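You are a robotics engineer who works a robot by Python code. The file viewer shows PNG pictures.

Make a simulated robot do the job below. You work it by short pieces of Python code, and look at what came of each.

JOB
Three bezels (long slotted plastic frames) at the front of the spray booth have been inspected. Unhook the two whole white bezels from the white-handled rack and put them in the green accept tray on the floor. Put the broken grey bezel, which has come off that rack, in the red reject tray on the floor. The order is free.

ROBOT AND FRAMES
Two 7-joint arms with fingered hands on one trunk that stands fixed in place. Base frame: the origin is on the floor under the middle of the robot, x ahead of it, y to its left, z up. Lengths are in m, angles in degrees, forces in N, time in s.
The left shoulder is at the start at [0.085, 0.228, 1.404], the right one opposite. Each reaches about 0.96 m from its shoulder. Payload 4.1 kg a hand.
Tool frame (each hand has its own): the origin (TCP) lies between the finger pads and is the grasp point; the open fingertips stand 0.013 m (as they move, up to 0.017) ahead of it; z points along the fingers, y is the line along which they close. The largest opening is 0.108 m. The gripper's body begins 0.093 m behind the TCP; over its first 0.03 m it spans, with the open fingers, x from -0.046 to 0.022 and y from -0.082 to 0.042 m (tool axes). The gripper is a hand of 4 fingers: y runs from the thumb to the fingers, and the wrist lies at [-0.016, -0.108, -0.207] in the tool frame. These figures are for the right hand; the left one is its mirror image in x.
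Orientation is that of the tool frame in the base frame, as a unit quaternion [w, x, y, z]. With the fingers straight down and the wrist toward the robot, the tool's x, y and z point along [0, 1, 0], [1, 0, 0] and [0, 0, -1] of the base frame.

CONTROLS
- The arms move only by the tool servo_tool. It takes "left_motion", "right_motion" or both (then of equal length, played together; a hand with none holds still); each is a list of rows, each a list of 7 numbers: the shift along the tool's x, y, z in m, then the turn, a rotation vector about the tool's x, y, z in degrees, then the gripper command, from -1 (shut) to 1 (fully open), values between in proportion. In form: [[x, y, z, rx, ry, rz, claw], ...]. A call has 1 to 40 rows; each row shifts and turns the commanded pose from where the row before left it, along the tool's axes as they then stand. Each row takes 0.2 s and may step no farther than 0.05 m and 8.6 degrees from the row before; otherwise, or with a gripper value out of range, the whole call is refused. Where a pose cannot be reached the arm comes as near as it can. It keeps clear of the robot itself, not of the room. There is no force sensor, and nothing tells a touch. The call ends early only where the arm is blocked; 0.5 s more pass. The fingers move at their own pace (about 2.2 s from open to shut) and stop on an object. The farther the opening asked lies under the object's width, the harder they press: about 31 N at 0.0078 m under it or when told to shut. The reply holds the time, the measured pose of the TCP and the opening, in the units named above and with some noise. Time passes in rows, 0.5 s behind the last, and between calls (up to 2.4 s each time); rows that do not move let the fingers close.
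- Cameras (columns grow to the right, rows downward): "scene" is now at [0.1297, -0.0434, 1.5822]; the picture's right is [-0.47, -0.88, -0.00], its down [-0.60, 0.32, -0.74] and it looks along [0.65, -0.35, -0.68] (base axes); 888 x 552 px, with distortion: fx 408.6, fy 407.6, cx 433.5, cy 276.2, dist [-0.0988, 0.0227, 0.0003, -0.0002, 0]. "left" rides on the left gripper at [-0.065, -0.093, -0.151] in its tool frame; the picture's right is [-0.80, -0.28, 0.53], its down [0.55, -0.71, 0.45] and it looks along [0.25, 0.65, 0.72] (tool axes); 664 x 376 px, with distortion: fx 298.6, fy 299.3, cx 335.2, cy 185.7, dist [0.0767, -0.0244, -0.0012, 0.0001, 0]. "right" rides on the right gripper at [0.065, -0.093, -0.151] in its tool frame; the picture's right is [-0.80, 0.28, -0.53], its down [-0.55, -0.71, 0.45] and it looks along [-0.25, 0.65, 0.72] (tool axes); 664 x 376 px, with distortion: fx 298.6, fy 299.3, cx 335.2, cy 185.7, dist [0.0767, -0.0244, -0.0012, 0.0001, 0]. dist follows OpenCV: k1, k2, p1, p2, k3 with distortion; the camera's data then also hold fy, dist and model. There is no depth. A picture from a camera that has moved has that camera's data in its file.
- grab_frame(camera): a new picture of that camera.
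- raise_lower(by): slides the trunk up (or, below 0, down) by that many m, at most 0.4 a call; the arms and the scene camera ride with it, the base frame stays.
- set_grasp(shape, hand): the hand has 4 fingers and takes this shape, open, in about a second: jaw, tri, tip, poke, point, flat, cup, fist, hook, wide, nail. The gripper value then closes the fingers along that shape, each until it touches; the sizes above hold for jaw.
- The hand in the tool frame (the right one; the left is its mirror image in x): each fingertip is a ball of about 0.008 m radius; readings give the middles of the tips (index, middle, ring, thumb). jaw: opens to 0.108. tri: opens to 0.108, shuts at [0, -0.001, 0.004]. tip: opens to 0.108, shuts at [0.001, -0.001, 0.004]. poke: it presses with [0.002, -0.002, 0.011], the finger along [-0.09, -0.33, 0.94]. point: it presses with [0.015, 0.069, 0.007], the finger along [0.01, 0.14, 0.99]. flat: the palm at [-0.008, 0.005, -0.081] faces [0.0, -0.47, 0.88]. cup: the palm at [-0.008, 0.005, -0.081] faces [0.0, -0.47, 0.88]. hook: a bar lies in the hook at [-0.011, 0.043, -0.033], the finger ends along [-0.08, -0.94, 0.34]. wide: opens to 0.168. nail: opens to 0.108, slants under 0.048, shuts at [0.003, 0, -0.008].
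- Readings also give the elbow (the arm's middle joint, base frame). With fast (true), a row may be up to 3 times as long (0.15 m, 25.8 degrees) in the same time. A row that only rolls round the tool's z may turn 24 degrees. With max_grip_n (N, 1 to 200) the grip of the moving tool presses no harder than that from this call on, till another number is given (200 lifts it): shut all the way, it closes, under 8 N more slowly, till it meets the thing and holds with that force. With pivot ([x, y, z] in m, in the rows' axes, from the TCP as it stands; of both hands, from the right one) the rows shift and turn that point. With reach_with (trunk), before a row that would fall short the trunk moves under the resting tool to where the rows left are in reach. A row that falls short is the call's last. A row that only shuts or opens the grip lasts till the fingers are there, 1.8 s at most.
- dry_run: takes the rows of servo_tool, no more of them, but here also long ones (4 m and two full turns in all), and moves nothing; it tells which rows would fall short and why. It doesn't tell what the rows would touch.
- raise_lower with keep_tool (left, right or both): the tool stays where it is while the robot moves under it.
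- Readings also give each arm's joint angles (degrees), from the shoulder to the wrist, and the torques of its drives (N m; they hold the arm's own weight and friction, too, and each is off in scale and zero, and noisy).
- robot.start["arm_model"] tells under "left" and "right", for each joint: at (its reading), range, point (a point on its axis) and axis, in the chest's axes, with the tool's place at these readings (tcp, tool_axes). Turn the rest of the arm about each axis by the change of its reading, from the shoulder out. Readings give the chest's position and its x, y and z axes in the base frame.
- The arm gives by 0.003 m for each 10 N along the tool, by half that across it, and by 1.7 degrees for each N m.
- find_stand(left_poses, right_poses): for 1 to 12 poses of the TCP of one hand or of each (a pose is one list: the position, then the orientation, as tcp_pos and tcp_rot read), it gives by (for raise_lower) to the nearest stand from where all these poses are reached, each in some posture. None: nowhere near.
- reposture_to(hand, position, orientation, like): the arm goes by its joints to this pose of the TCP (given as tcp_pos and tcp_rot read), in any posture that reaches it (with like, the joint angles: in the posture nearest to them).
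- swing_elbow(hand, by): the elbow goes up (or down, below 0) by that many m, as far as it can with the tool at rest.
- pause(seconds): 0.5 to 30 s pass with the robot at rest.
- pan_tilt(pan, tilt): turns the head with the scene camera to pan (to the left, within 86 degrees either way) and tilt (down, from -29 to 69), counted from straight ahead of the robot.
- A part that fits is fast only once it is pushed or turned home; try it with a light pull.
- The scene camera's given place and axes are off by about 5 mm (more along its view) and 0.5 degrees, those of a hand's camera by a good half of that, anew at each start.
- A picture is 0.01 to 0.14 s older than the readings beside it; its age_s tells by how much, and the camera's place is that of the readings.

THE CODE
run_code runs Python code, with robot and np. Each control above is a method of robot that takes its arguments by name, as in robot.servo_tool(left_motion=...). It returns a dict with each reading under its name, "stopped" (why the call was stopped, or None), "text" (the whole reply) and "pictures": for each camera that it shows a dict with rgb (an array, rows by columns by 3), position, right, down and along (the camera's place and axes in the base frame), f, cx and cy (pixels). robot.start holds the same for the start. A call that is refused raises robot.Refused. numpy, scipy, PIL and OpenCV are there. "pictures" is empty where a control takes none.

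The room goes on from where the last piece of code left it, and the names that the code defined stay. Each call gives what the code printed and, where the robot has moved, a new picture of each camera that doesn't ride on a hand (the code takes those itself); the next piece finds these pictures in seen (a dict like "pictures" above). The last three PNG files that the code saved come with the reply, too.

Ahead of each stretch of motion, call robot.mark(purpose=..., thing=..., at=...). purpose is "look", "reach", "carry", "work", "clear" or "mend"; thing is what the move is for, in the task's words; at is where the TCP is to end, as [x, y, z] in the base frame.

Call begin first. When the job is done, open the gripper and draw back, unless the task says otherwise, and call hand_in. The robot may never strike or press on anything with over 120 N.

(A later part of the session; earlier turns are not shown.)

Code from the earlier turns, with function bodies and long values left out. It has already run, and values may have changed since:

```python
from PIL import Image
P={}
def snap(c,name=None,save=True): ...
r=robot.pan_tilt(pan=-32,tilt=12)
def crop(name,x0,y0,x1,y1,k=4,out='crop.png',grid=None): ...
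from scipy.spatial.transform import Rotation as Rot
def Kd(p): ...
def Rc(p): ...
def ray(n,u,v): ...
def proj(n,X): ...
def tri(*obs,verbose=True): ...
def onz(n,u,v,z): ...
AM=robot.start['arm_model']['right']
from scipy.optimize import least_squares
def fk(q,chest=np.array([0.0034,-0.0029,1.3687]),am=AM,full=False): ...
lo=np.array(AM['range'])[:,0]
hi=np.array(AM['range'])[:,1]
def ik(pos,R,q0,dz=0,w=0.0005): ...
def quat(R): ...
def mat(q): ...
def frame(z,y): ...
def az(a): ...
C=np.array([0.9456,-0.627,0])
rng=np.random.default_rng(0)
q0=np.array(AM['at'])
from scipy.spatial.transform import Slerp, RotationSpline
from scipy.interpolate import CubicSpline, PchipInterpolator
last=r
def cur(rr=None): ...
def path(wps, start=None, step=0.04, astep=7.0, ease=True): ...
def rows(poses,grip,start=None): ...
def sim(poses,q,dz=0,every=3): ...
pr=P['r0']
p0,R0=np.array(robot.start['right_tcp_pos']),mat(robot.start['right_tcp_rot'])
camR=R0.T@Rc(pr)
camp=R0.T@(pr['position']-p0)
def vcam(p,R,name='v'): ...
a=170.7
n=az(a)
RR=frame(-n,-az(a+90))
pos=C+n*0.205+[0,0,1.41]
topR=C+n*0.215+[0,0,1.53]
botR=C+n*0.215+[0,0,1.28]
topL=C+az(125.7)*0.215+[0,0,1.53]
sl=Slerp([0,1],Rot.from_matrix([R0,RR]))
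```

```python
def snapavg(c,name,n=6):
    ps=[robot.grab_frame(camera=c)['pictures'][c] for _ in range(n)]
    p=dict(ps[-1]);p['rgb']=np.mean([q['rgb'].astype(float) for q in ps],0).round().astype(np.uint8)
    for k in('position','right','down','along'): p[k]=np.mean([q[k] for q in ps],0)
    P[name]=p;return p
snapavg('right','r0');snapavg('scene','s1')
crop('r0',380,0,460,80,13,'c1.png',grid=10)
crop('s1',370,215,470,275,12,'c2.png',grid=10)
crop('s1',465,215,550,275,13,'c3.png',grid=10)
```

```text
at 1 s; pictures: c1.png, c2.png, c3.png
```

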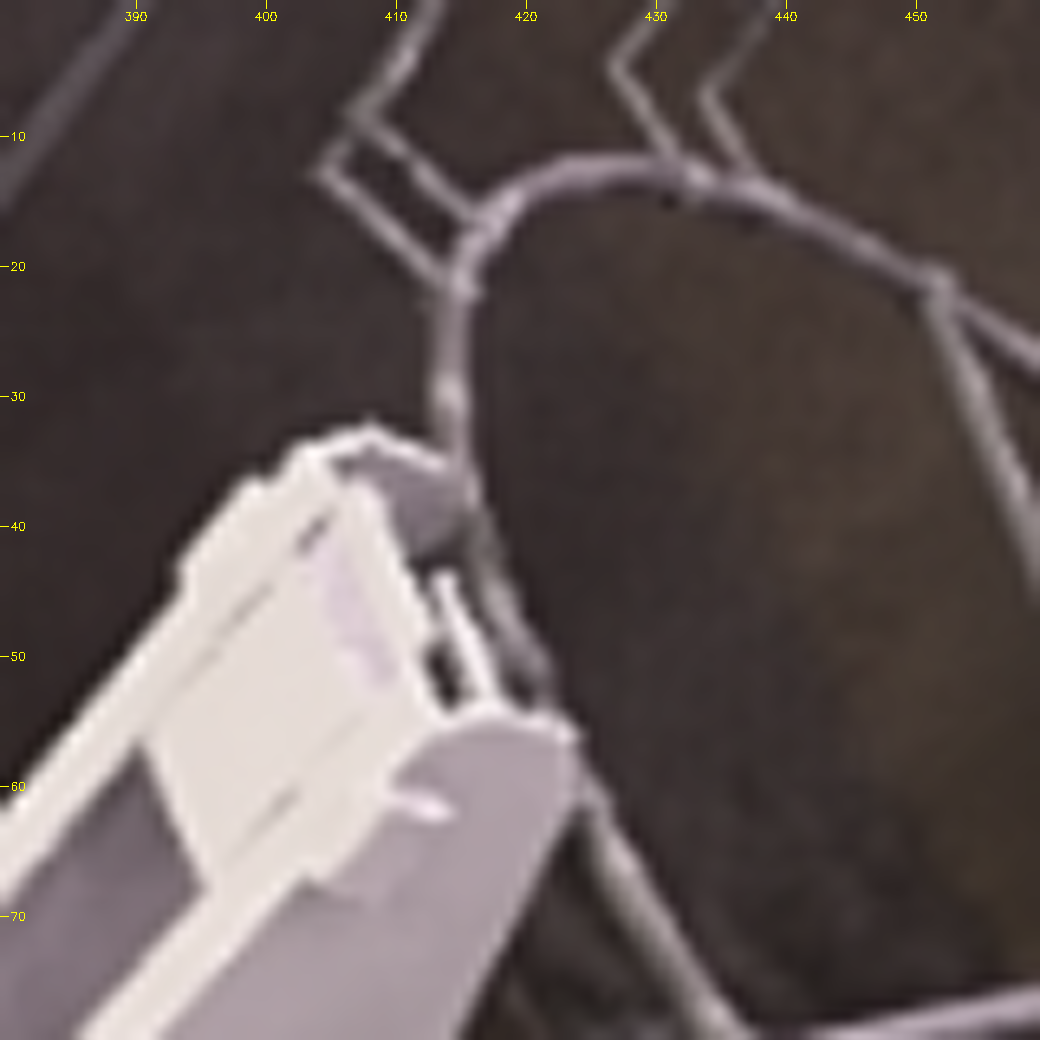

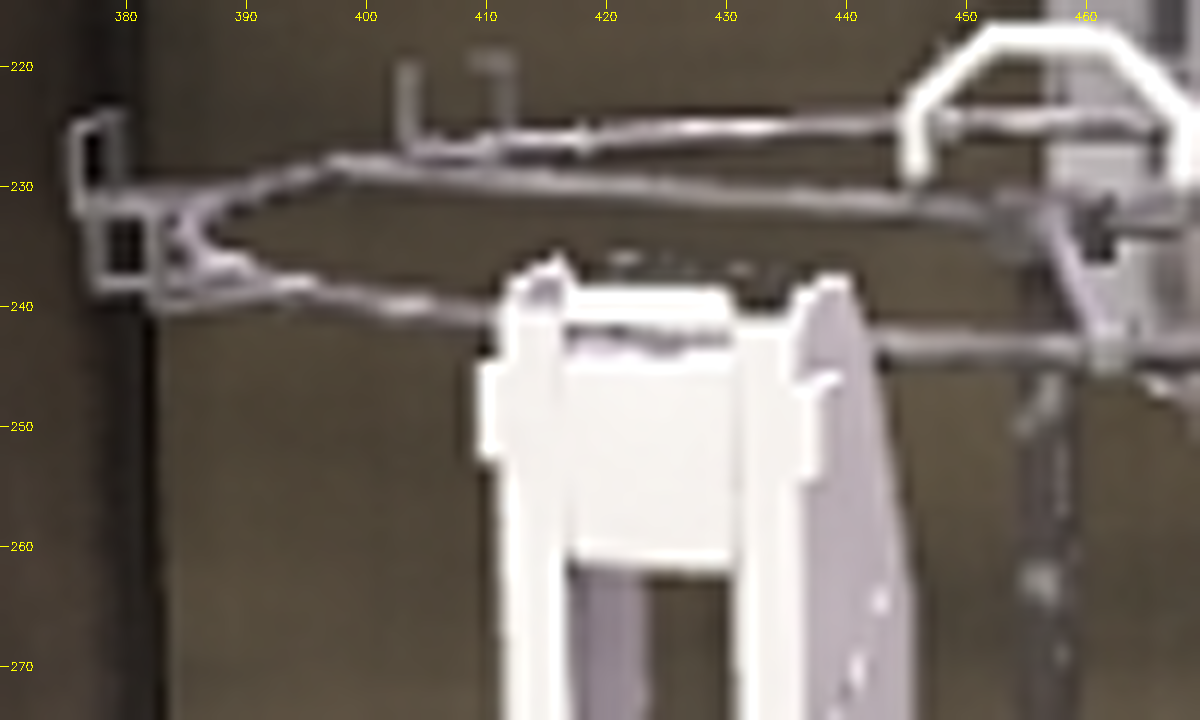

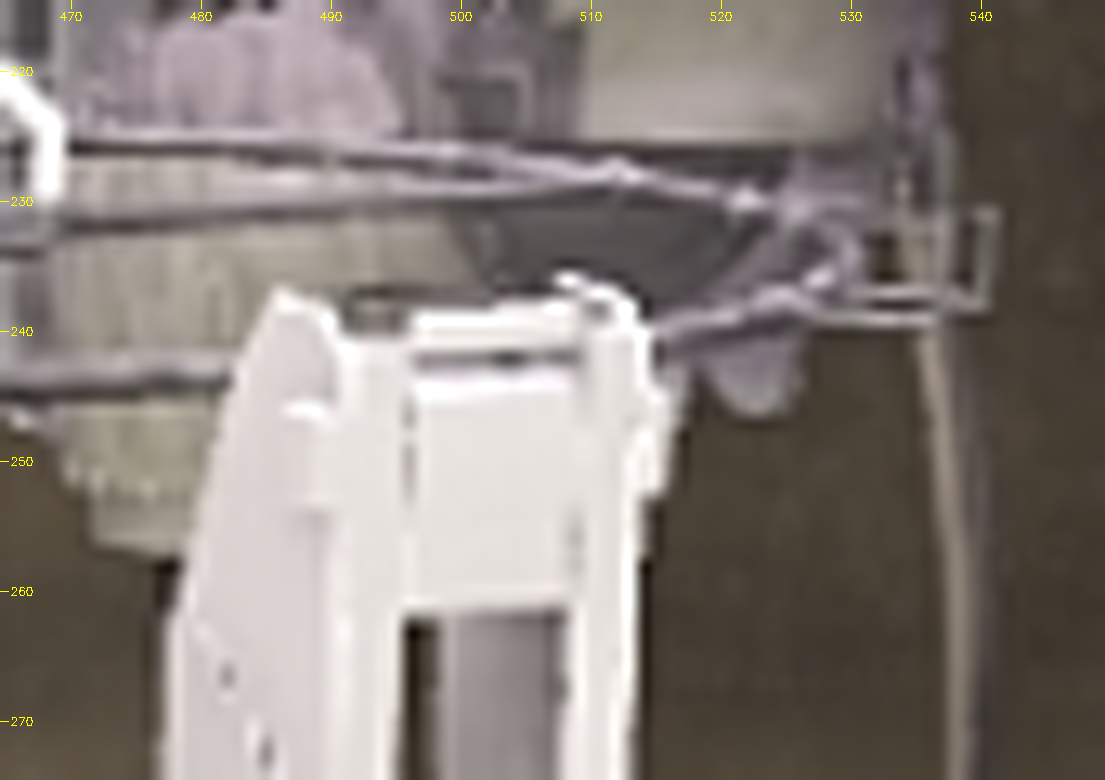

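```python
for fr,yaw,p in [(0.35,-25,[0.56,-0.60,1.52]),(0.45,-25,[0.56,-0.60,1.52]),(0.45,-20,[0.58,-0.62,1.50]),(0.5,-25,[0.58,-0.62,1.52]),(0.3,-20,[0.58,-0.6,1.5]),(0.3,0,[0.58,-0.64,1.5]),(0.4,0,[0.58,-0.66,1.5]),(0.2,0,[0.58,-0.62,1.5])]:
    R=Rot.from_euler('z',yaw,degrees=True).as_matrix()@sl(fr).as_matrix();d=vcam(np.array(p),R)
    print(fr,yaw,d['position'],proj('v',[topR,botR,topL,[0.885,-0.56,1.05]]).round(0).tolist(),np.linalg.norm(d['position']-topR).round(3))
    q,e,ea=ik(np.array(p),R,np.array([18,75,55,140,87,-107,4.]));print('    ',q.round(0),round(e,4),round(ea,1))
```

```text
0.35 -25 [ 0.4393 -0.4718  1.5886] [[348.0, 108.0], [168.0, 181.0], [293.0, -57.0], [99.0, 154.0]] 0.323
     [ 45.  82.   6. 109.  53. -99.   8.] 0.0 0.0
0.45 -25 [ 0.4231 -0.4768  1.5623] [[349.0, 127.0], [149.0, 174.0], [318.0, -26.0], [69.0, 140.0]] 0.333
     [ 36.  84.  10. 114.  53. -90.   2.] 0.0 0.0
0.45 -20 [ 0.4329 -0.5092  1.5423] [[366.0, 122.0], [152.0, 173.0], [336.0, -31.0], [74.0, 145.0]] 0.312
     [ 33.  81.  14. 110.  54. -85.  -6.] 0.0 0.0
0.5 -25 [ 0.4357 -0.5016  1.5494] [[344.0, 124.0], [118.0, 160.0], [323.0, -36.0], [34.0, 122.0]] 0.312
     [ 35.  82.  11. 111.  50. -85.  -6.] 0.0 0.0
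0.3 -20 [ 0.4572 -0.4818  1.5816] [[371.0, 110.0], [191.0, 195.0], [307.0, -58.0], [128.0, 171.0]] 0.302
     [ 47.  78.   6. 105.  54. -99.   6.] 0.0 0.0
0.3 0 [ 0.4242 -0.571   1.5816] [[378.0, 120.0], [202.0, 200.0], [339.0, -4.0], [161.0, 194.0]] 0.314
     [ 43.  79.  16.  94.  71. -92. -18.] 0.0 0.0
0.4 0 [ 0.4097 -0.5999  1.5555] [[370.0, 123.0], [176.0, 183.0], [346.0, 12.0], [124.0, 182.0]] 0.325
     [ 35.  79.  23.  95.  73. -85. -30.] 0.0 0.0
0.2 0 [ 0.4423 -0.5471  1.6068] [[387.0, 115.0], [232.0, 209.0], [332.0, -18.0], [197.0, 199.0]] 0.304
     [  51.   77.   10.   91.   69. -100.   -8.] 0.0 0.0
at 1 s; pictures: none, as the robot has not moved
```

```python
W=np.array([onz('s0',u,v,0.89)[:2] for u,v in [(150,152),(200,200),(300,246),(400,272),(500,295),(600,308),(700,316),(800,316),(880,309)]])
def circ(W):
    A=np.c_[2*W,np.ones(len(W))];s=np.linalg.lstsq(A,(W**2).sum(1),rcond=None)[0];return s[:2],np.sqrt(s[2]+s[0]**2+s[1]**2)
wc,wr=circ(W[1:-1]);print(W,wc,wr,np.linalg.norm(W-wc,axis=1)-wr)
crop('s1',170,60,470,140,4,'c1.png');crop('s1',588,40,888,120,4,'c2.png')
def onwall(n,u,v):
    o,w=ray(n,u,v);a=w[:2]@w[:2];b=2*w[:2]@(o[:2]-wc);c=(o[:2]-wc)@(o[:2]-wc)-wr**2
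    t=(-b-np.sqrt(b*b-4*a*c))/(2*a);return o+t*w
for u,v in [(200,117),(300,108),(400,101),(500,96),(620,92),(800,89),(880,89)]: print(onwall('s1',u,v))
print(proj('s1',[topR,botR,topL]))
```

```text
[[ 1.9957  0.2635]
 [ 1.4803  0.1015]
 [ 1.0739 -0.1329]
 [ 0.8457 -0.3312]
 [ 0.6582 -0.5069]
 [ 0.5103 -0.6898]
 [ 0.3738 -0.8847]
 [ 0.2465 -1.1132]
 [ 0.1512 -1.3337]] [ 2.6294 -2.2975] 2.6608325191551914 [-0.0226 -0.0008  0.0047 -0.006   0.0023 -0.0009  0.0007  0.0001 -0.0018]
[ 1.1318 -0.0981  1.7875]
[ 0.9223 -0.2564  1.7807]
[ 0.7774 -0.387   1.7792]
[ 0.6616 -0.5065  1.7803]
[ 0.5411 -0.6486  1.7851]
[ 0.373  -0.8873  1.7992]
[ 0.3004 -1.0107  1.8054]
[[505.7817 242.2847]
 [501.1104 361.1914]
 [421.525  242.2112]]
at 1 s; pictures: c1.png, c2.png
```

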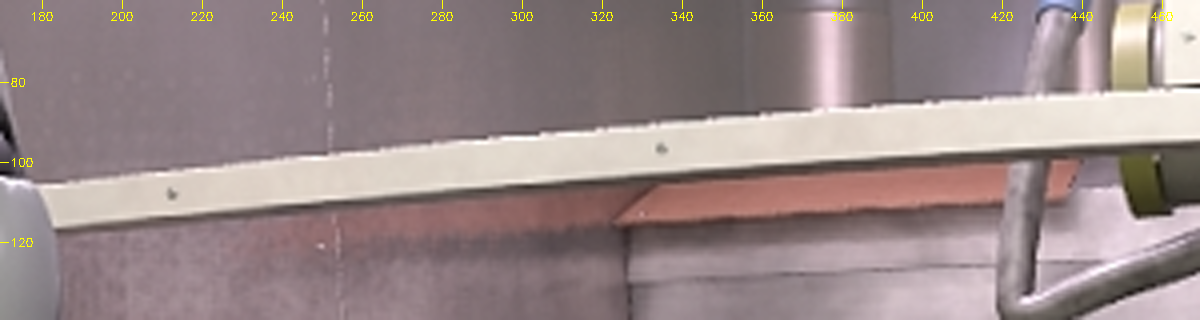

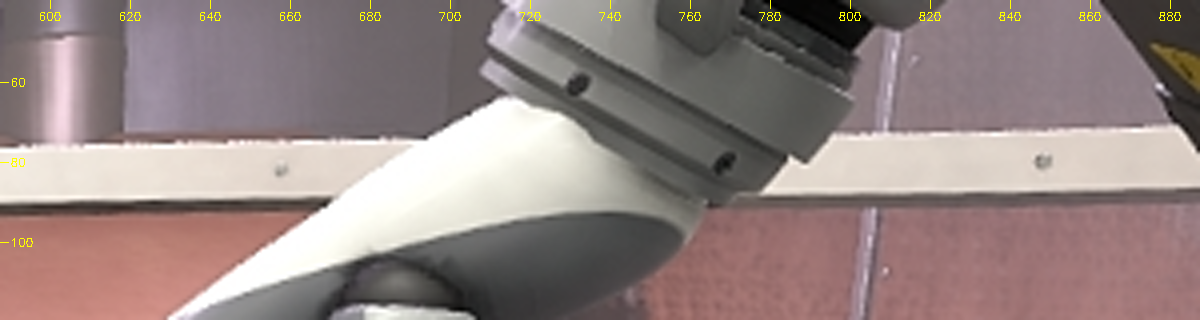

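```python
def wd(p): p=np.atleast_2d(p);return np.linalg.norm(p[:,:2]-wc,axis=1)-wr
def clear_wall(pts):
    d=np.abs(wd(pts))-0.02;z=pts[:,2]
    lowc=np.where(z<0.89,d,np.hypot(np.maximum(d,0),z-0.89));upc=np.where(z>1.78,d,np.hypot(np.maximum(d,0),1.78-z))
    return lowc.min(),upc.min()
def armpts(q,dz=0):
    p,R,J=fk(q,np.array([0.0034,-0.0029,1.3687+dz]),full=True)
    ch=[J[1],J[3],J[4],J[5],J[6],p]
    return np.vstack([np.linspace(ch[i],ch[i+1],8) for i in range(len(ch)-1)])
def sim(poses,q,dz=0,every=3):
    q=np.array(q,float)
    for i,(p,R) in enumerate(poses):
        d=dz[i] if np.ndim(dz) else dz
        q,e,ea=ik(p,R,q,d,w=0.002)
        if i%every==0 or i==len(poses)-1: print(i,p.round(3),q.round(0),round(e,4),round(ea,1),'wall',np.round(clear_wall(armpts(q,d)),3))
    return q
def go(poses,grip,**kw):
    global last
    rw=rows(poses,grip)
    for i in range(0,len(rw),40):
        last=robot.servo_tool(right_motion=rw[i:i+40],**kw)
        if last['stopped']: print('STOPPED',last['stopped']);break
    show()
    print('err',(cur()[0]-poses[-1][0]).round(4),np.degrees(Rot.from_matrix(cur()[1].T@poses[-1][1]).magnitude()).round(2))
def show():
    for k in ['time_s','right_tcp_pos','right_tcp_rot','right_gripper_width','right_joint angles','right_joint torques','right_elbow','chest position','trunk travel left (down, up)']: print(k,last[k])
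w1=(np.array([0.575,-0.635,1.52]),sl(0.3).as_matrix())
ps=path([w1]);sim(ps,last['right_joint angles'])
d=robot.dry_run(right_motion=rows(ps,1));print(d['text'])
robot.mark(purpose='reach',thing='whole white bezel (right one on the rack)',at=[0.743,-0.594,1.41])
go(ps,1)
snapavg('right','r1');Image.fromarray(P['r1']['rgb']).resize((1328,752),Image.BICUBIC).save('c1.png')
```

```text
0 [ 0.351 -0.429  1.582] [  36.  107.   33.  116.  117. -110.   44.] 0.0 0.0 wall [0.727 0.313]
3 [ 0.43  -0.502  1.56 ] [  33.  100.   28.  112.  100. -103.   23.] 0.0 0.0 wall [0.679 0.236]
6 [ 0.509 -0.574  1.538] [ 33.  96.  19. 103.  89. -90.   3.] 0.0 0.0 wall [0.649 0.172]
9 [ 0.575 -0.635  1.52 ] [ 39.  92.   7.  93.  83. -80. -15.] 0.0 0.0 wall [0.622 0.14 ]
every row is in reach
right fingertips at the last pose, as now bent (base frame): [[0.627, -0.605, 1.53], [0.633, -0.621, 1.538], [0.636, -0.635, 1.549], [0.521, -0.663, 1.508]]
time_s 4.5
right_tcp_pos [0.5739, -0.6337, 1.5208]
right_tcp_rot [0.248, 0.562, 0.789, -0.019]
right_gripper_width 0.1075
right_joint angles [37.8, 94.2, 7.9, 94.0, 84.7, -78.7, -13.6]
right_joint torques [11.96, 18.71, 8.02, 0.36, -1.1, 0.96, 0.04]
right_elbow [0.1564, -0.609, 1.4404]
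chest position [0.0043, -0.0033, 1.3672]
trunk travel left (down, up) [-0.875, 0.065]
err [-0.0011  0.0013  0.0008] 0.14
at 5 s; pictures: scene, c1.png
```

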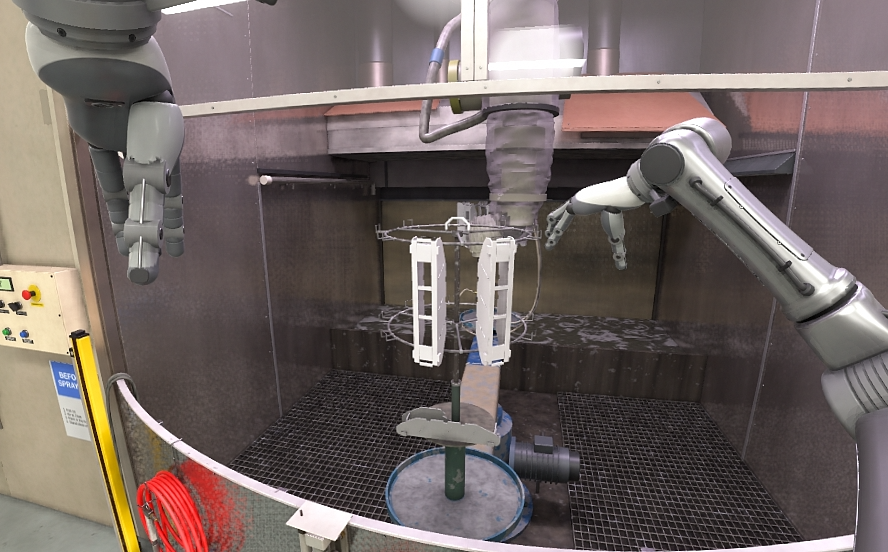

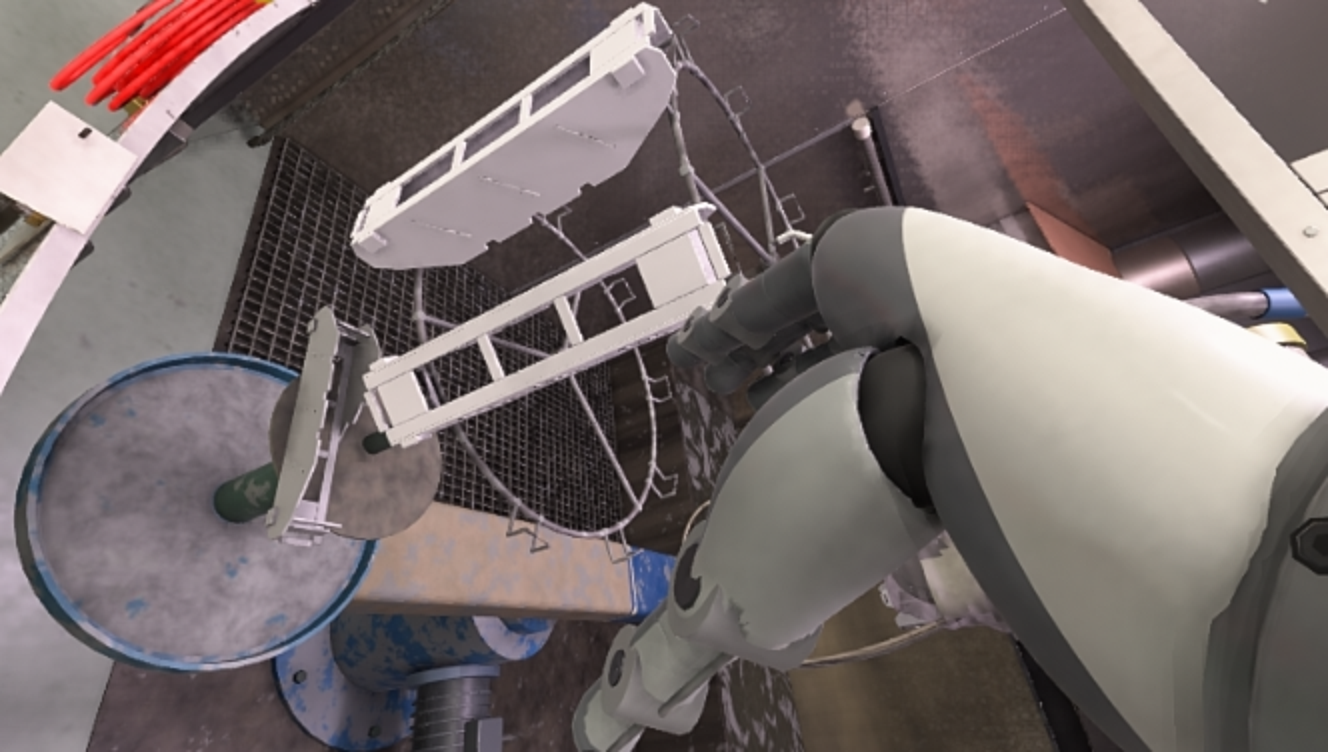

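```python
crop('r1',270,85,390,180,10,'c1.png',grid=10)
crop('r1',125,140,260,285,8,'c2.png',grid=10)
crop('r1',165,0,375,145,6,'c3.png',grid=10)
```

```text
at 5 s; pictures: c1.png, c2.png, c3.png
```

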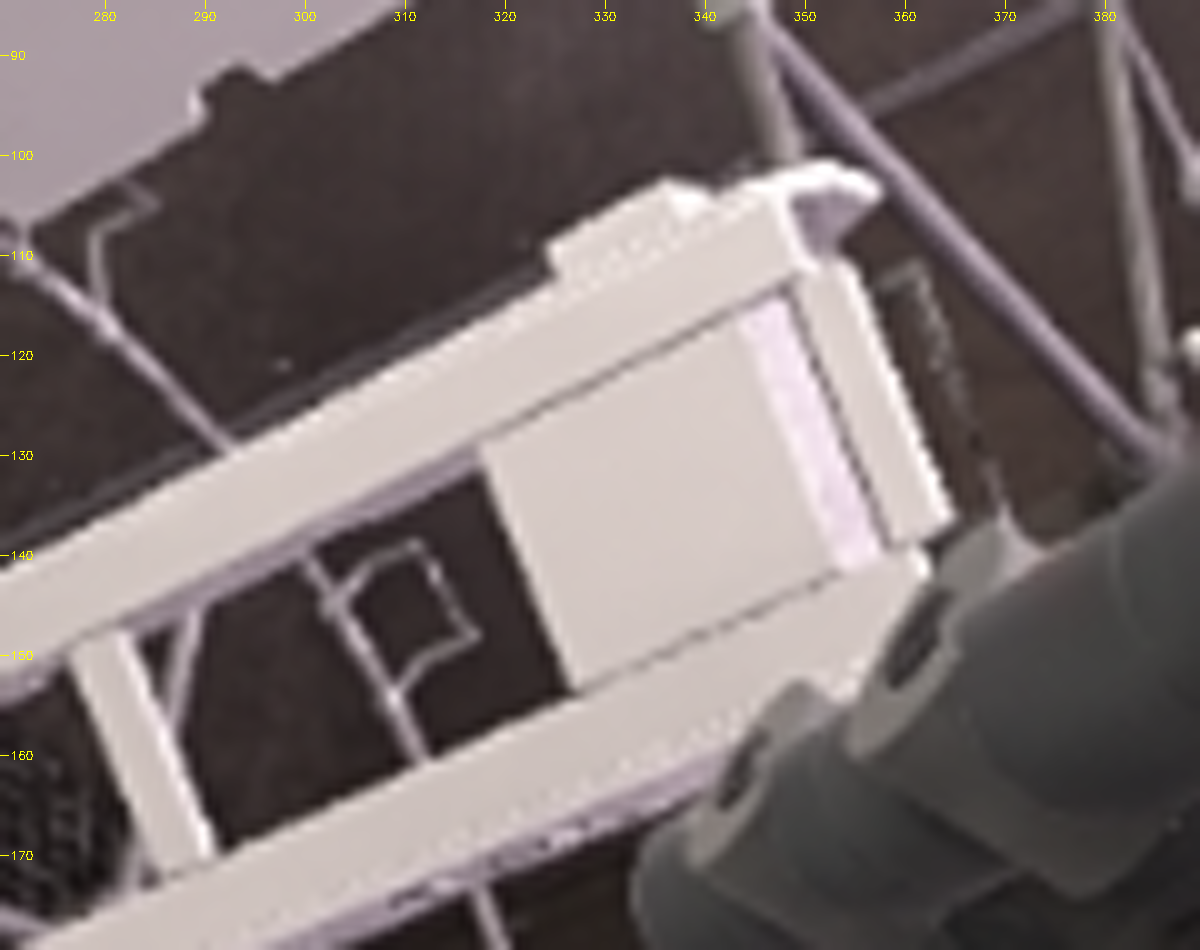

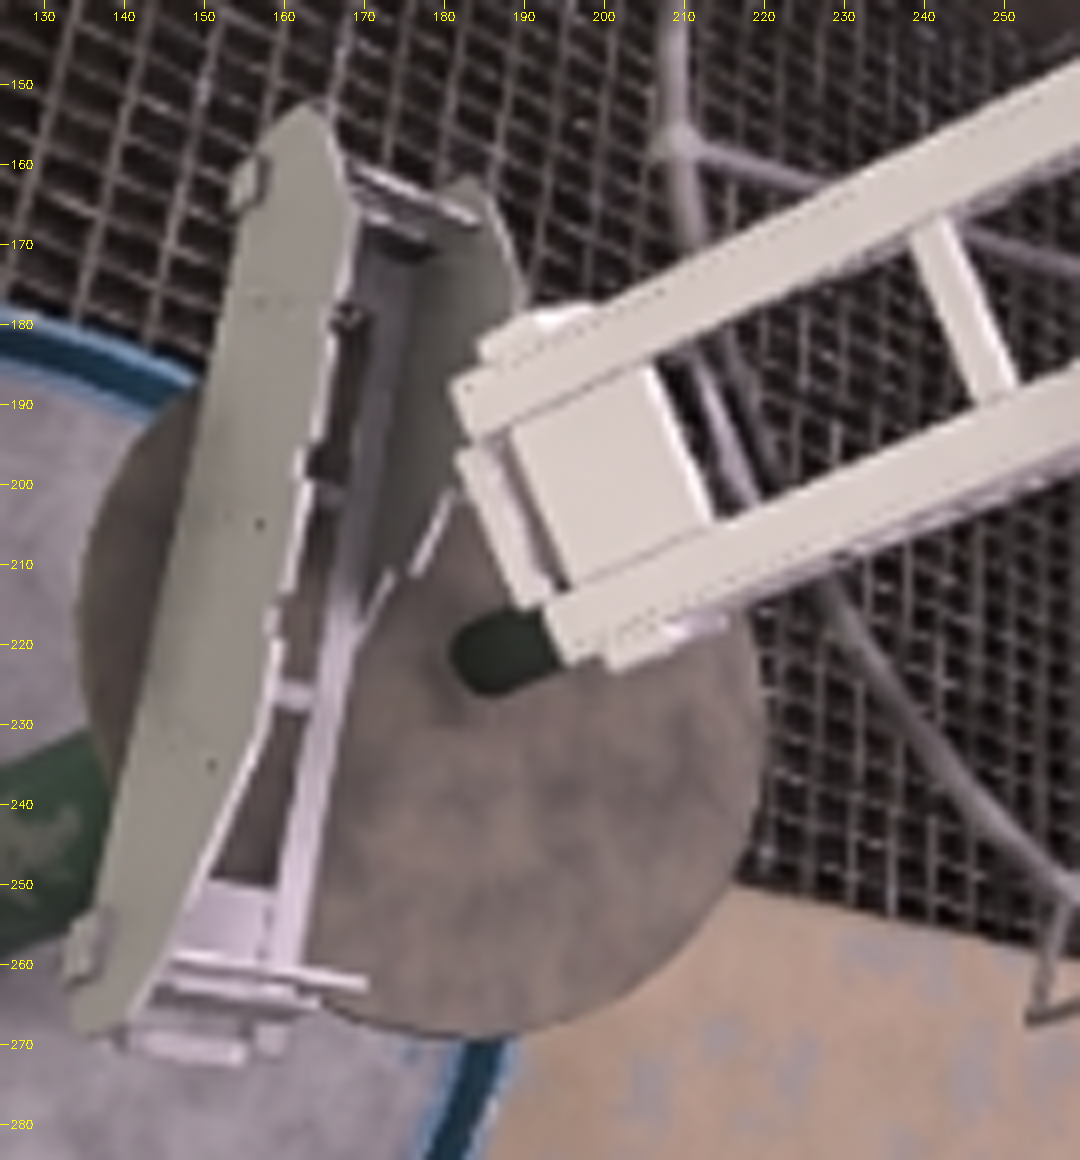

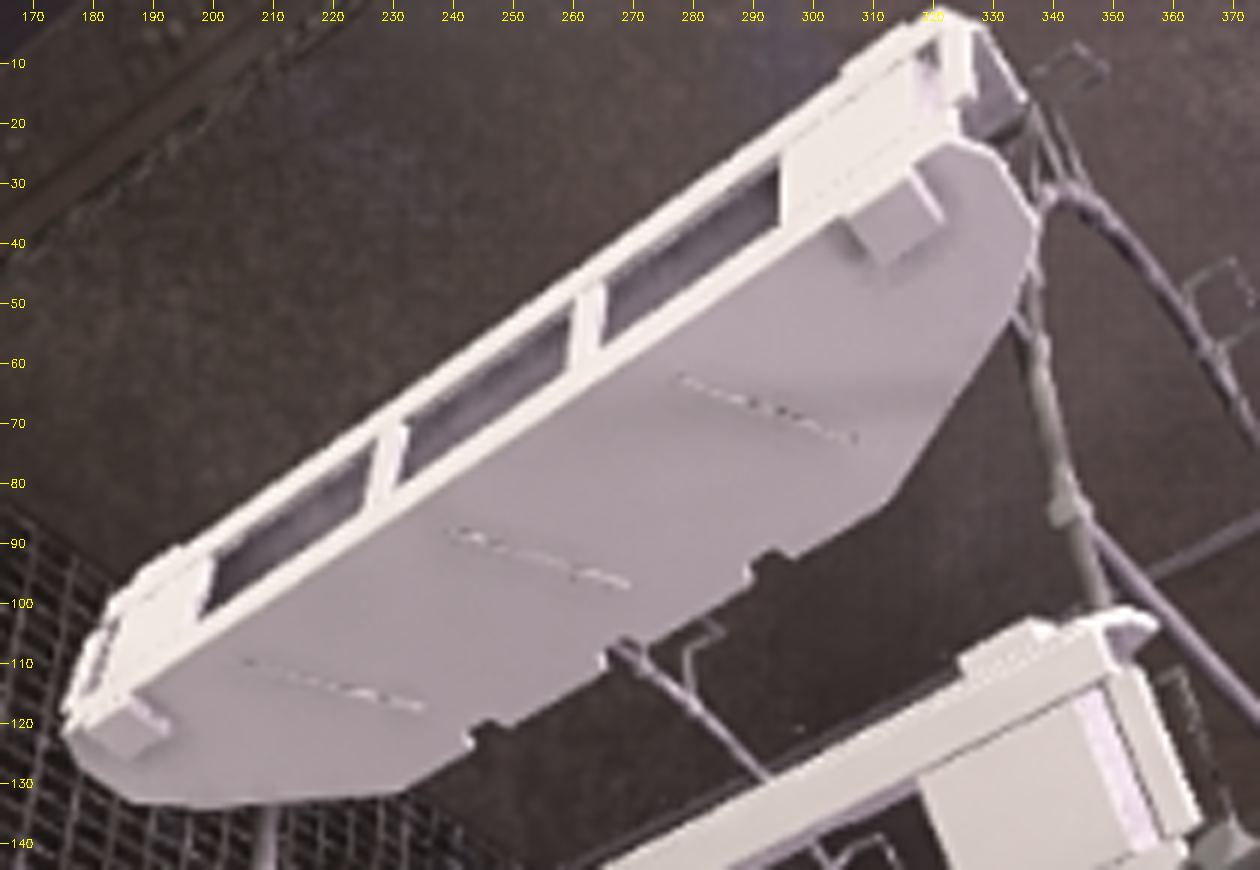

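```python
import copy
OBS={
'Ltl':[('s1',416.7,261.3),('r0',390.5,56.8),('r1',295,24.5)],
'Ltr':[('s1',430.7,262),('r0',395.3,68),('r1',295,37)],
'Lbl':[('s1',418.5,344.5),('r0',342,115),('s0',446.5,95.5),('r1',200.5,92)],
'Lbr':[('s1',431.8,346),('r0',345,123.5),('s0',460.5,96.5),('r1',198,102.5)],
'Rtl':[('s1',495.5,262.5),('r1',317.5,129)],
'Rtr':[('s1',508,261.7),('r1',327,154)],
'Rbl':[('s1',491.5,345.5),('r1',206.5,185.5),('s0',523.5,99)],
'Rbr':[('s1',504.5,344),('r1',214,204.5),('s0',537,98)],
'ringU':[('s1',462,243.5),('r0',437,82),('r1',343,84)],
'ringD':[('s1',460.5,351),('s0',490.3,104.7),('r1',209.5,157.5)],
'sh1':[('s0',322.5,267.5),('l0',444.5,169.5),('r0',216.5,119.5)],
'sh2':[('s0',367.5,281),('l0',490.3,177),('r0',222.7,153.5)],
'sh3':[('s0',381,261),('l0',498.5,152.7),('r0',247,153.5)],
'pin':[('s0',335.5,259),('l0',454,160),('r0',228.7,123.8),('r1',42.5,66.5)],
'gn1':[('s1',428.5,420),('l0',576,54.5),('r1',167.5,179)],
'gn2':[('s1',445,422),('l0',603,49.5),('r1',163.5,198)],
'gn3':[('s1',462.5,424),('l0',631,45.5),('r1',159,216)],
'tg1':[('s0',417,459),('r0',169,265.5),('l0',554.5,281.5)],
'tr1':[('s0',342,454.5),('r0',141.5,212.3),('l0',477,276)],
'tr2':[('s0',260,484),('r0',83.5,175),('l0',423.5,297)],
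}
RAW={k:dict(v) for k,v in P.items()}
def camof(n): return {'s':0,'r':1,'l':2}[n[0]]
def applyc(x):
    for n,p in RAW.items():
        if n=='v': continue
        c=x[camof(n)*6:camof(n)*6+6];M=Rc(p)
        M2=M@Rot.from_rotvec(np.radians(c[3:])).as_matrix()
        d=dict(p);d.update(position=np.array(p['position'])+M@c[:3],right=M2[:,0],down=M2[:,1],along=M2[:,2]);P[n]=d
sig=np.r_[.004,.004,.007,.4,.4,.4,.0025,.0025,.004,.25,.25,.25,.0025,.0025,.004,.25,.25,.25]
def BA(OBS):
    global CAL
    applyc(np.zeros(18));keys=list(OBS)
    X0=np.array([tri(*OBS[k],verbose=False) for k in keys])
    def f(v):
        applyc(v[:18]*sig);X=v[18:].reshape(-1,3)
        return np.r_[v[:18],np.concatenate([(proj(n,X[i])[0]-[u,w])/0.6 for i,k in enumerate(keys) for n,u,w in OBS[k]])]
    s=least_squares(f,np.r_[np.zeros(18),X0.ravel()],loss='soft_l1')
    CAL=s.x[:18]*sig;applyc(CAL);print(CAL.reshape(3,6))
    out={}
    for i,k in enumerate(keys):
        X=s.x[18:].reshape(-1,3)[i];out[k]=X;print(k,X,[(proj(n,X)[0]-[u,w]).round(1).tolist() for n,u,w in OBS[k]])
    return out
X=BA(OBS)
```

```text
[[ 0.0005  0.0038 -0.0014  0.0809  0.0632  0.3359]
 [-0.0006 -0.0013 -0.0009  0.14    0.1249 -0.0951]
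 [-0.0015 -0.0009 -0.0012 -0.023  -0.3082 -0.1837]]
Ltl [ 0.8175 -0.4421  1.4908] [[0.3, 0.1], [-0.2, -0.3], [0.1, 0.1]]
Ltr [ 0.7954 -0.4598  1.4908] [[-0.0, 0.2], [0.1, 0.1], [0.1, -0.1]]
Lbl [ 0.8232 -0.447   1.3151] [[0.4, 0.0], [-0.1, -0.1], [-0.4, -0.2], [-0.0, 0.1]]
Lbr [ 0.7998 -0.4631  1.3179] [[-0.3, -0.8], [0.4, 0.6], [-0.9, -0.4], [-0.9, 0.4]]
Rtl [ 0.7292 -0.5661  1.4901] [[-0.1, -0.3], [-0.1, 0.1]]
Rtr [ 0.7246 -0.5944  1.4892] [[-0.0, -0.1], [-0.1, 0.0]]
Rbl [ 0.7378 -0.5695  1.3139] [[0.1, 0.4], [0.4, -0.6], [0.6, 0.4]]
Rbr [ 0.7296 -0.5958  1.315 ] [[-0.6, 0.0], [0.0, -0.1], [0.6, 0.1]]
ringU [ 0.7928 -0.5327  1.5218] [[0.2, 0.2], [-0.5, -0.1], [0.3, 0.0]]
ringD [ 0.7991 -0.536   1.2892] [[0.2, -0.0], [-0.0, 0.2], [0.1, -0.1]]
sh1 [ 0.956  -0.1629  0.889 ] [[-0.1, 0.1], [0.2, 0.2], [0.3, -0.3]]
sh2 [ 0.8528 -0.2469  0.8884] [[-0.1, 0.0], [0.2, 0.5], [0.5, -0.3]]
sh3 [ 0.9064 -0.3064  0.8893] [[-0.0, -0.0], [0.0, 0.5], [0.4, -0.2]]
pin [ 0.9635 -0.2019  0.8957] [[-0.1, 0.3], [0.2, -0.0], [0.2, 0.1], [0.1, -0.2]]
gn1 [ 0.9245 -0.5277  1.06  ] [[-0.5, -0.1], [-0.1, -1.4], [-0.8, 0.4]]
gn2 [ 0.8928 -0.5597  1.0597] [[0.4, 0.1], [-0.3, -0.3], [-0.2, -0.0]]
gn3 [ 0.859  -0.5876  1.063 ] [[-0.1, -0.2], [-0.1, -0.1], [-0.2, 0.2]]
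tg1 [ 0.7081 -0.2885  0.0872] [[1.5, 0.1], [0.2, -0.7], [-0.4, 0.5]]
tr1 [ 0.8666 -0.0371  0.0772] [[-2.4, -0.1], [-0.1, 0.5], [0.7, -0.3]]
tr2 [0.8944 0.258  0.0758] [[0.2, -0.2], [-0.2, 0.4], [-0.7, -0.1]]
at 5 s; pictures: none, as the robot has not moved
```

```python
def bframe(tl,tr,bl,br,a=None):
    top=(tl+tr)/2;bot=(bl+br)/2;h=(top-bot);h/=np.linalg.norm(h)
    t=(tr-tl)+(br-bl) if a is None else az(a+90)
    t=t-h*(t@h);t/=np.linalg.norm(t);r=np.cross(t,h)
    return (top+bot)/2,np.array([r,t,h]).T
oL,FL=bframe(X['Ltl'],X['Ltr'],X['Lbl'],X['Lbr']);oR,FR=bframe(X['Rtl'],X['Rtr'],X['Rbl'],X['Rbr'])
for o,F in((oL,FL),(oR,FR)): print(o,F.T,np.degrees(np.arctan2(F[1,0],F[0,0])))
def onplane(n,u,v,o,F,k,val):
    c,w=ray(n,u,v);c=F.T@(c-o);w=F.T@w;return c+w*(val-c[k])/w[k]
print('R face outline')
for u,v in [(348,104),(300,125.5),(270,141.5),(181,187),(195,222.5),(300,177),(330,164.5),(354.5,111),(364.5,136)]: print((u,v),onplane('r1',u,v,oR,FR,0,0.001))
print('L near wall')
for u,v in [(323,23),(330,26),(337,37),(312,83),(297,92),(290,97),(265,111),(243,124),(231,131),(187,133),(176,122),(280,52),(230,83)]: print((u,v),onplane('r1',u,v,oL,FL,1,0.025))
print('pole',tri(('r1',185.5,221.5),('l0',612,32.5)))
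print('hub',tri(('s1',457,232.5),('r0',473,74),('r1',386.5,130)))
print('hook R top')
for rr in(-0.01,-0.015,-0.02,-0.025):print(rr,oR+FR@onplane('r1',361,111,oR,FR,0,rr),onplane('r1',361,111,oR,FR,0,rr))
crop('r1',195,130,350,290,7,'c1.png',grid=10)
crop('r1',300,0,385,70,12,'c2.png',grid=10)
```

```text
[ 0.809  -0.453   1.4036] [[-0.597   0.8014 -0.036 ]
 [-0.8017 -0.5976 -0.0094]
 [-0.029   0.0233  0.9993]] 126.68316306577728
[ 0.7303 -0.5815  1.402 ] [[-0.9728  0.228  -0.0406]
 [-0.2284 -0.9736  0.0047]
 [-0.0385  0.0138  0.9992]] 166.81069601207219
R face outline
(348, 104) [ 0.001  -0.023   0.1301]
(300, 125.5) [ 0.001  -0.0264  0.0704]
(270, 141.5) [ 0.001  -0.0261  0.0268]
(181, 187) [ 0.001  -0.0261 -0.1298]
(195, 222.5) [ 0.001   0.0255 -0.1298]
(300, 177) [0.001  0.0256 0.0466]
(330, 164.5) [0.001  0.0262 0.0868]
(354.5, 111) [ 0.001  -0.0136  0.1337]
(364.5, 136) [0.001  0.0138 0.134 ]
L near wall
(323, 23) [-0.0013  0.025   0.1265]
(330, 26) [-0.0082  0.025   0.1313]
(337, 37) [-0.0229  0.025   0.1317]
(312, 83) [-0.0555  0.025   0.0727]
(297, 92) [-0.0555  0.025   0.0477]
(290, 97) [-0.0566  0.025   0.0348]
(265, 111) [-0.0555  0.025  -0.0098]
(243, 124) [-0.0556  0.025  -0.0531]
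(231, 131) [-0.0556  0.025  -0.0779]
(187, 133) [-0.023   0.025  -0.1345]
(176, 122) [-0.0012  0.025  -0.1291]
(280, 52) [-0.0006  0.025   0.0648]
(230, 83) [ 0.0023  0.025  -0.0164]
[ 0.9488 -0.6294  1.0163] [array([ 0.8, -0.3]), array([0.3, 0.7])]
pole [ 0.9488 -0.6294  1.0163]
[ 0.9351 -0.6212  1.5269] [array([ 0.2, -0. ]), array([-0.7, -0.2]), array([0.6, 0.3])]
hub [ 0.9351 -0.6212  1.5269]
hook R top
-0.01 [ 0.7377 -0.5692  1.5395] [-0.01   -0.013   0.1372]
-0.015 [ 0.7429 -0.5693  1.5385] [-0.015 -0.014  0.136]
-0.02 [ 0.748  -0.5694  1.5374] [-0.02   -0.0151  0.1348]
-0.025 [ 0.7532 -0.5695  1.5364] [-0.025  -0.0162  0.1335]
at 5 s; pictures: c1.png, c2.png
```

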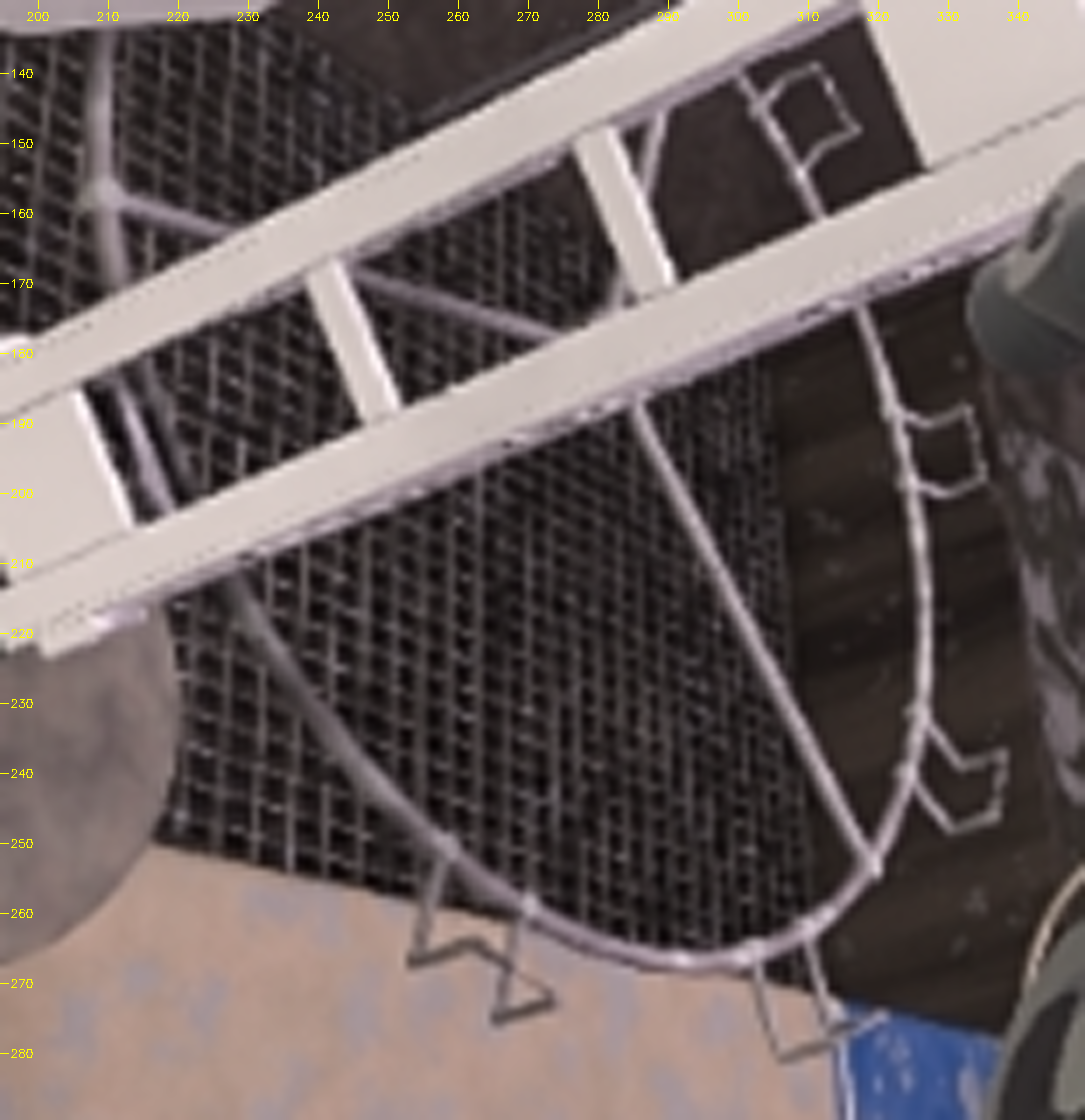

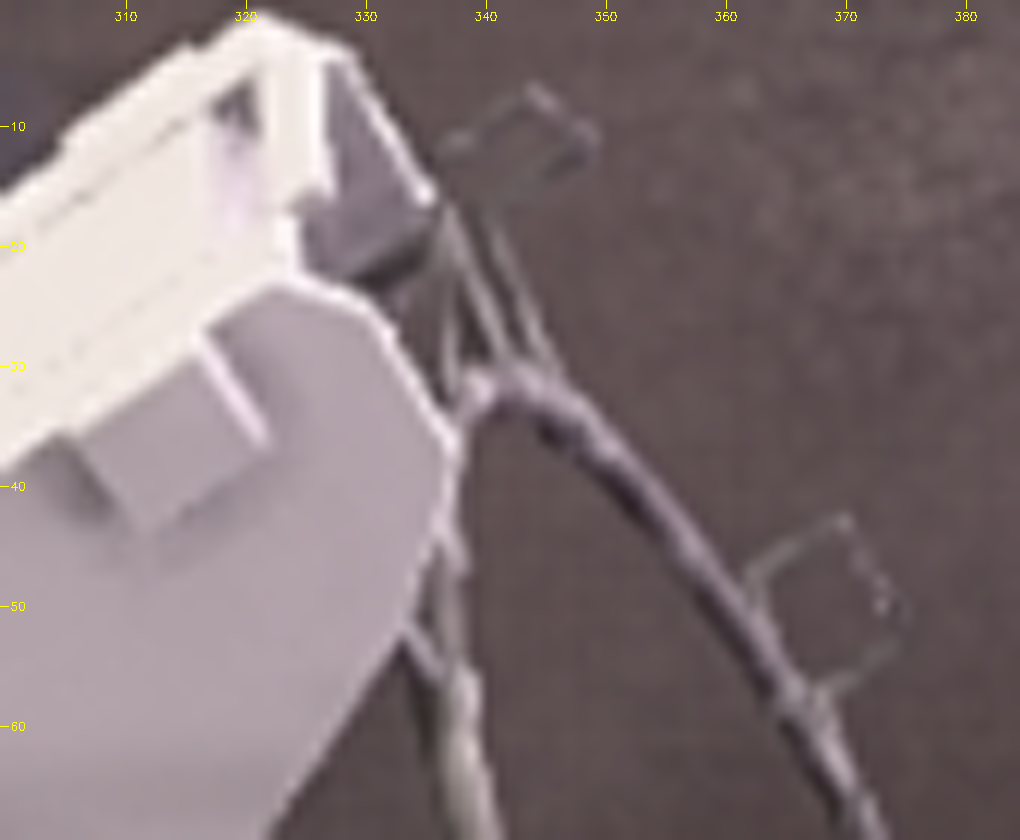

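```python
ring=np.array([onz('r1',u,v,1.289) for u,v in [(209.5,157.5),(209,138),(212,177),(229,213),(243,238),(258,251),(270,259),(292,266.5),(310,263),(319.7,253.5),(326.5,232),(324.5,199),(317.5,174),(303,144),(271,111)]])
cc,cr=circ(ring[:,:2]);print(cc,cr,(np.linalg.norm(ring[:,:2]-cc,axis=1)-cr).round(4))
def pol(p): d=p[:2]-cc;return np.array([np.linalg.norm(d),np.degrees(np.arctan2(d[1],d[0]))%360,p[2]])
for nm,pts in [('spoke',[(209.5,157.5),(319.7,253.5)]),('A',[(258,251),(270,259),(253.3,267),(265,275.3)]),('B',[(302.5,266),(310,263),(306.5,280.5)]),('C',[(324.5,240.5),(326.5,232),(331,248),(332,239)]),('D',[(324.5,199),(322,188),(329.5,200.5),(327,190.5)])]:
    print(nm,[pol(onz('r1',u,v,1.289)).round(3).tolist() for u,v in pts])
b=onz('r1',253.3,267,1.289)
for h in (0.014,0.016,0.018,0.02): print(h,proj('r1',b+[0,0,h]))
for k in ['Ltl','Ltr','Lbl','Lbr','Rtl','Rtr','Rbl','Rbr','ringU','ringD']: print(k,pol(X[k]))
for rr in(-0.02,-0.025,-0.03,-0.035):print('low bar',rr,onplane('r1',215.5,194,oR,FR,0,rr),pol(oR+FR@onplane('r1',215.5,194,oR,FR,0,rr)))
crop('r1',175,170,235,230,16,'c1.png',grid=10)
crop('r1',128,240,180,280,18,'c2.png',grid=10)
```

```text
[ 0.9535 -0.629 ] 0.17962408680305314 [ 0.0007 -0.0003  0.0038 -0.0004  0.0041 -0.0001 -0.0021 -0.0037 -0.0023 -0.0004  0.0011  0.001   0.0023  0.0037 -0.0077]
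spoke [[0.18, 149.01, 1.289], [0.179, 269.302, 1.289]]
A [[0.18, 202.389, 1.289], [0.178, 211.931, 1.289], [0.208, 202.716, 1.289], [0.208, 210.352, 1.289]]
B [[0.177, 243.092, 1.289], [0.177, 252.763, 1.289], [0.204, 243.595, 1.289]]
C [[0.179, 284.148, 1.289], [0.181, 293.376, 1.289], [0.208, 285.339, 1.289], [0.207, 292.913, 1.289]]
D [[0.181, 323.566, 1.289], [0.181, 333.276, 1.289], [0.209, 324.196, 1.289], [0.208, 332.029, 1.289]]
0.014 [[260.5526 264.6627]]
0.016 [[261.6038 264.3218]]
0.018 [[262.658  263.9801]]
0.02 [[263.7152 263.6375]]
Ltl [  0.2311 126.0441   1.4908]
Ltr [  0.2315 133.0686   1.4908]
Lbl [  0.2238 125.5972   1.3151]
Lbr [  0.2261 132.8127   1.3179]
Rtl [  0.2329 164.339    1.4901]
Rtr [  0.2315 171.403    1.4892]
Rbl [  0.2238 164.5931   1.3139]
Rbr [  0.2263 171.5701   1.315 ]
ringU [  0.1873 149.0712   1.5218]
ringD [  0.1802 148.9376   1.2892]
low bar -0.02 [-0.02   -0.0014 -0.0991] [  0.2042 167.8496   1.3039]
low bar -0.025 [-0.025  -0.0023 -0.104 ] [  0.199  167.6352   1.2992]
low bar -0.03 [-0.03   -0.0031 -0.1089] [  0.1938 167.4092   1.2945]
low bar -0.035 [-0.035  -0.004  -0.1138] [  0.1886 167.1707   1.2898]
at 5 s; pictures: c1.png, c2.png
```

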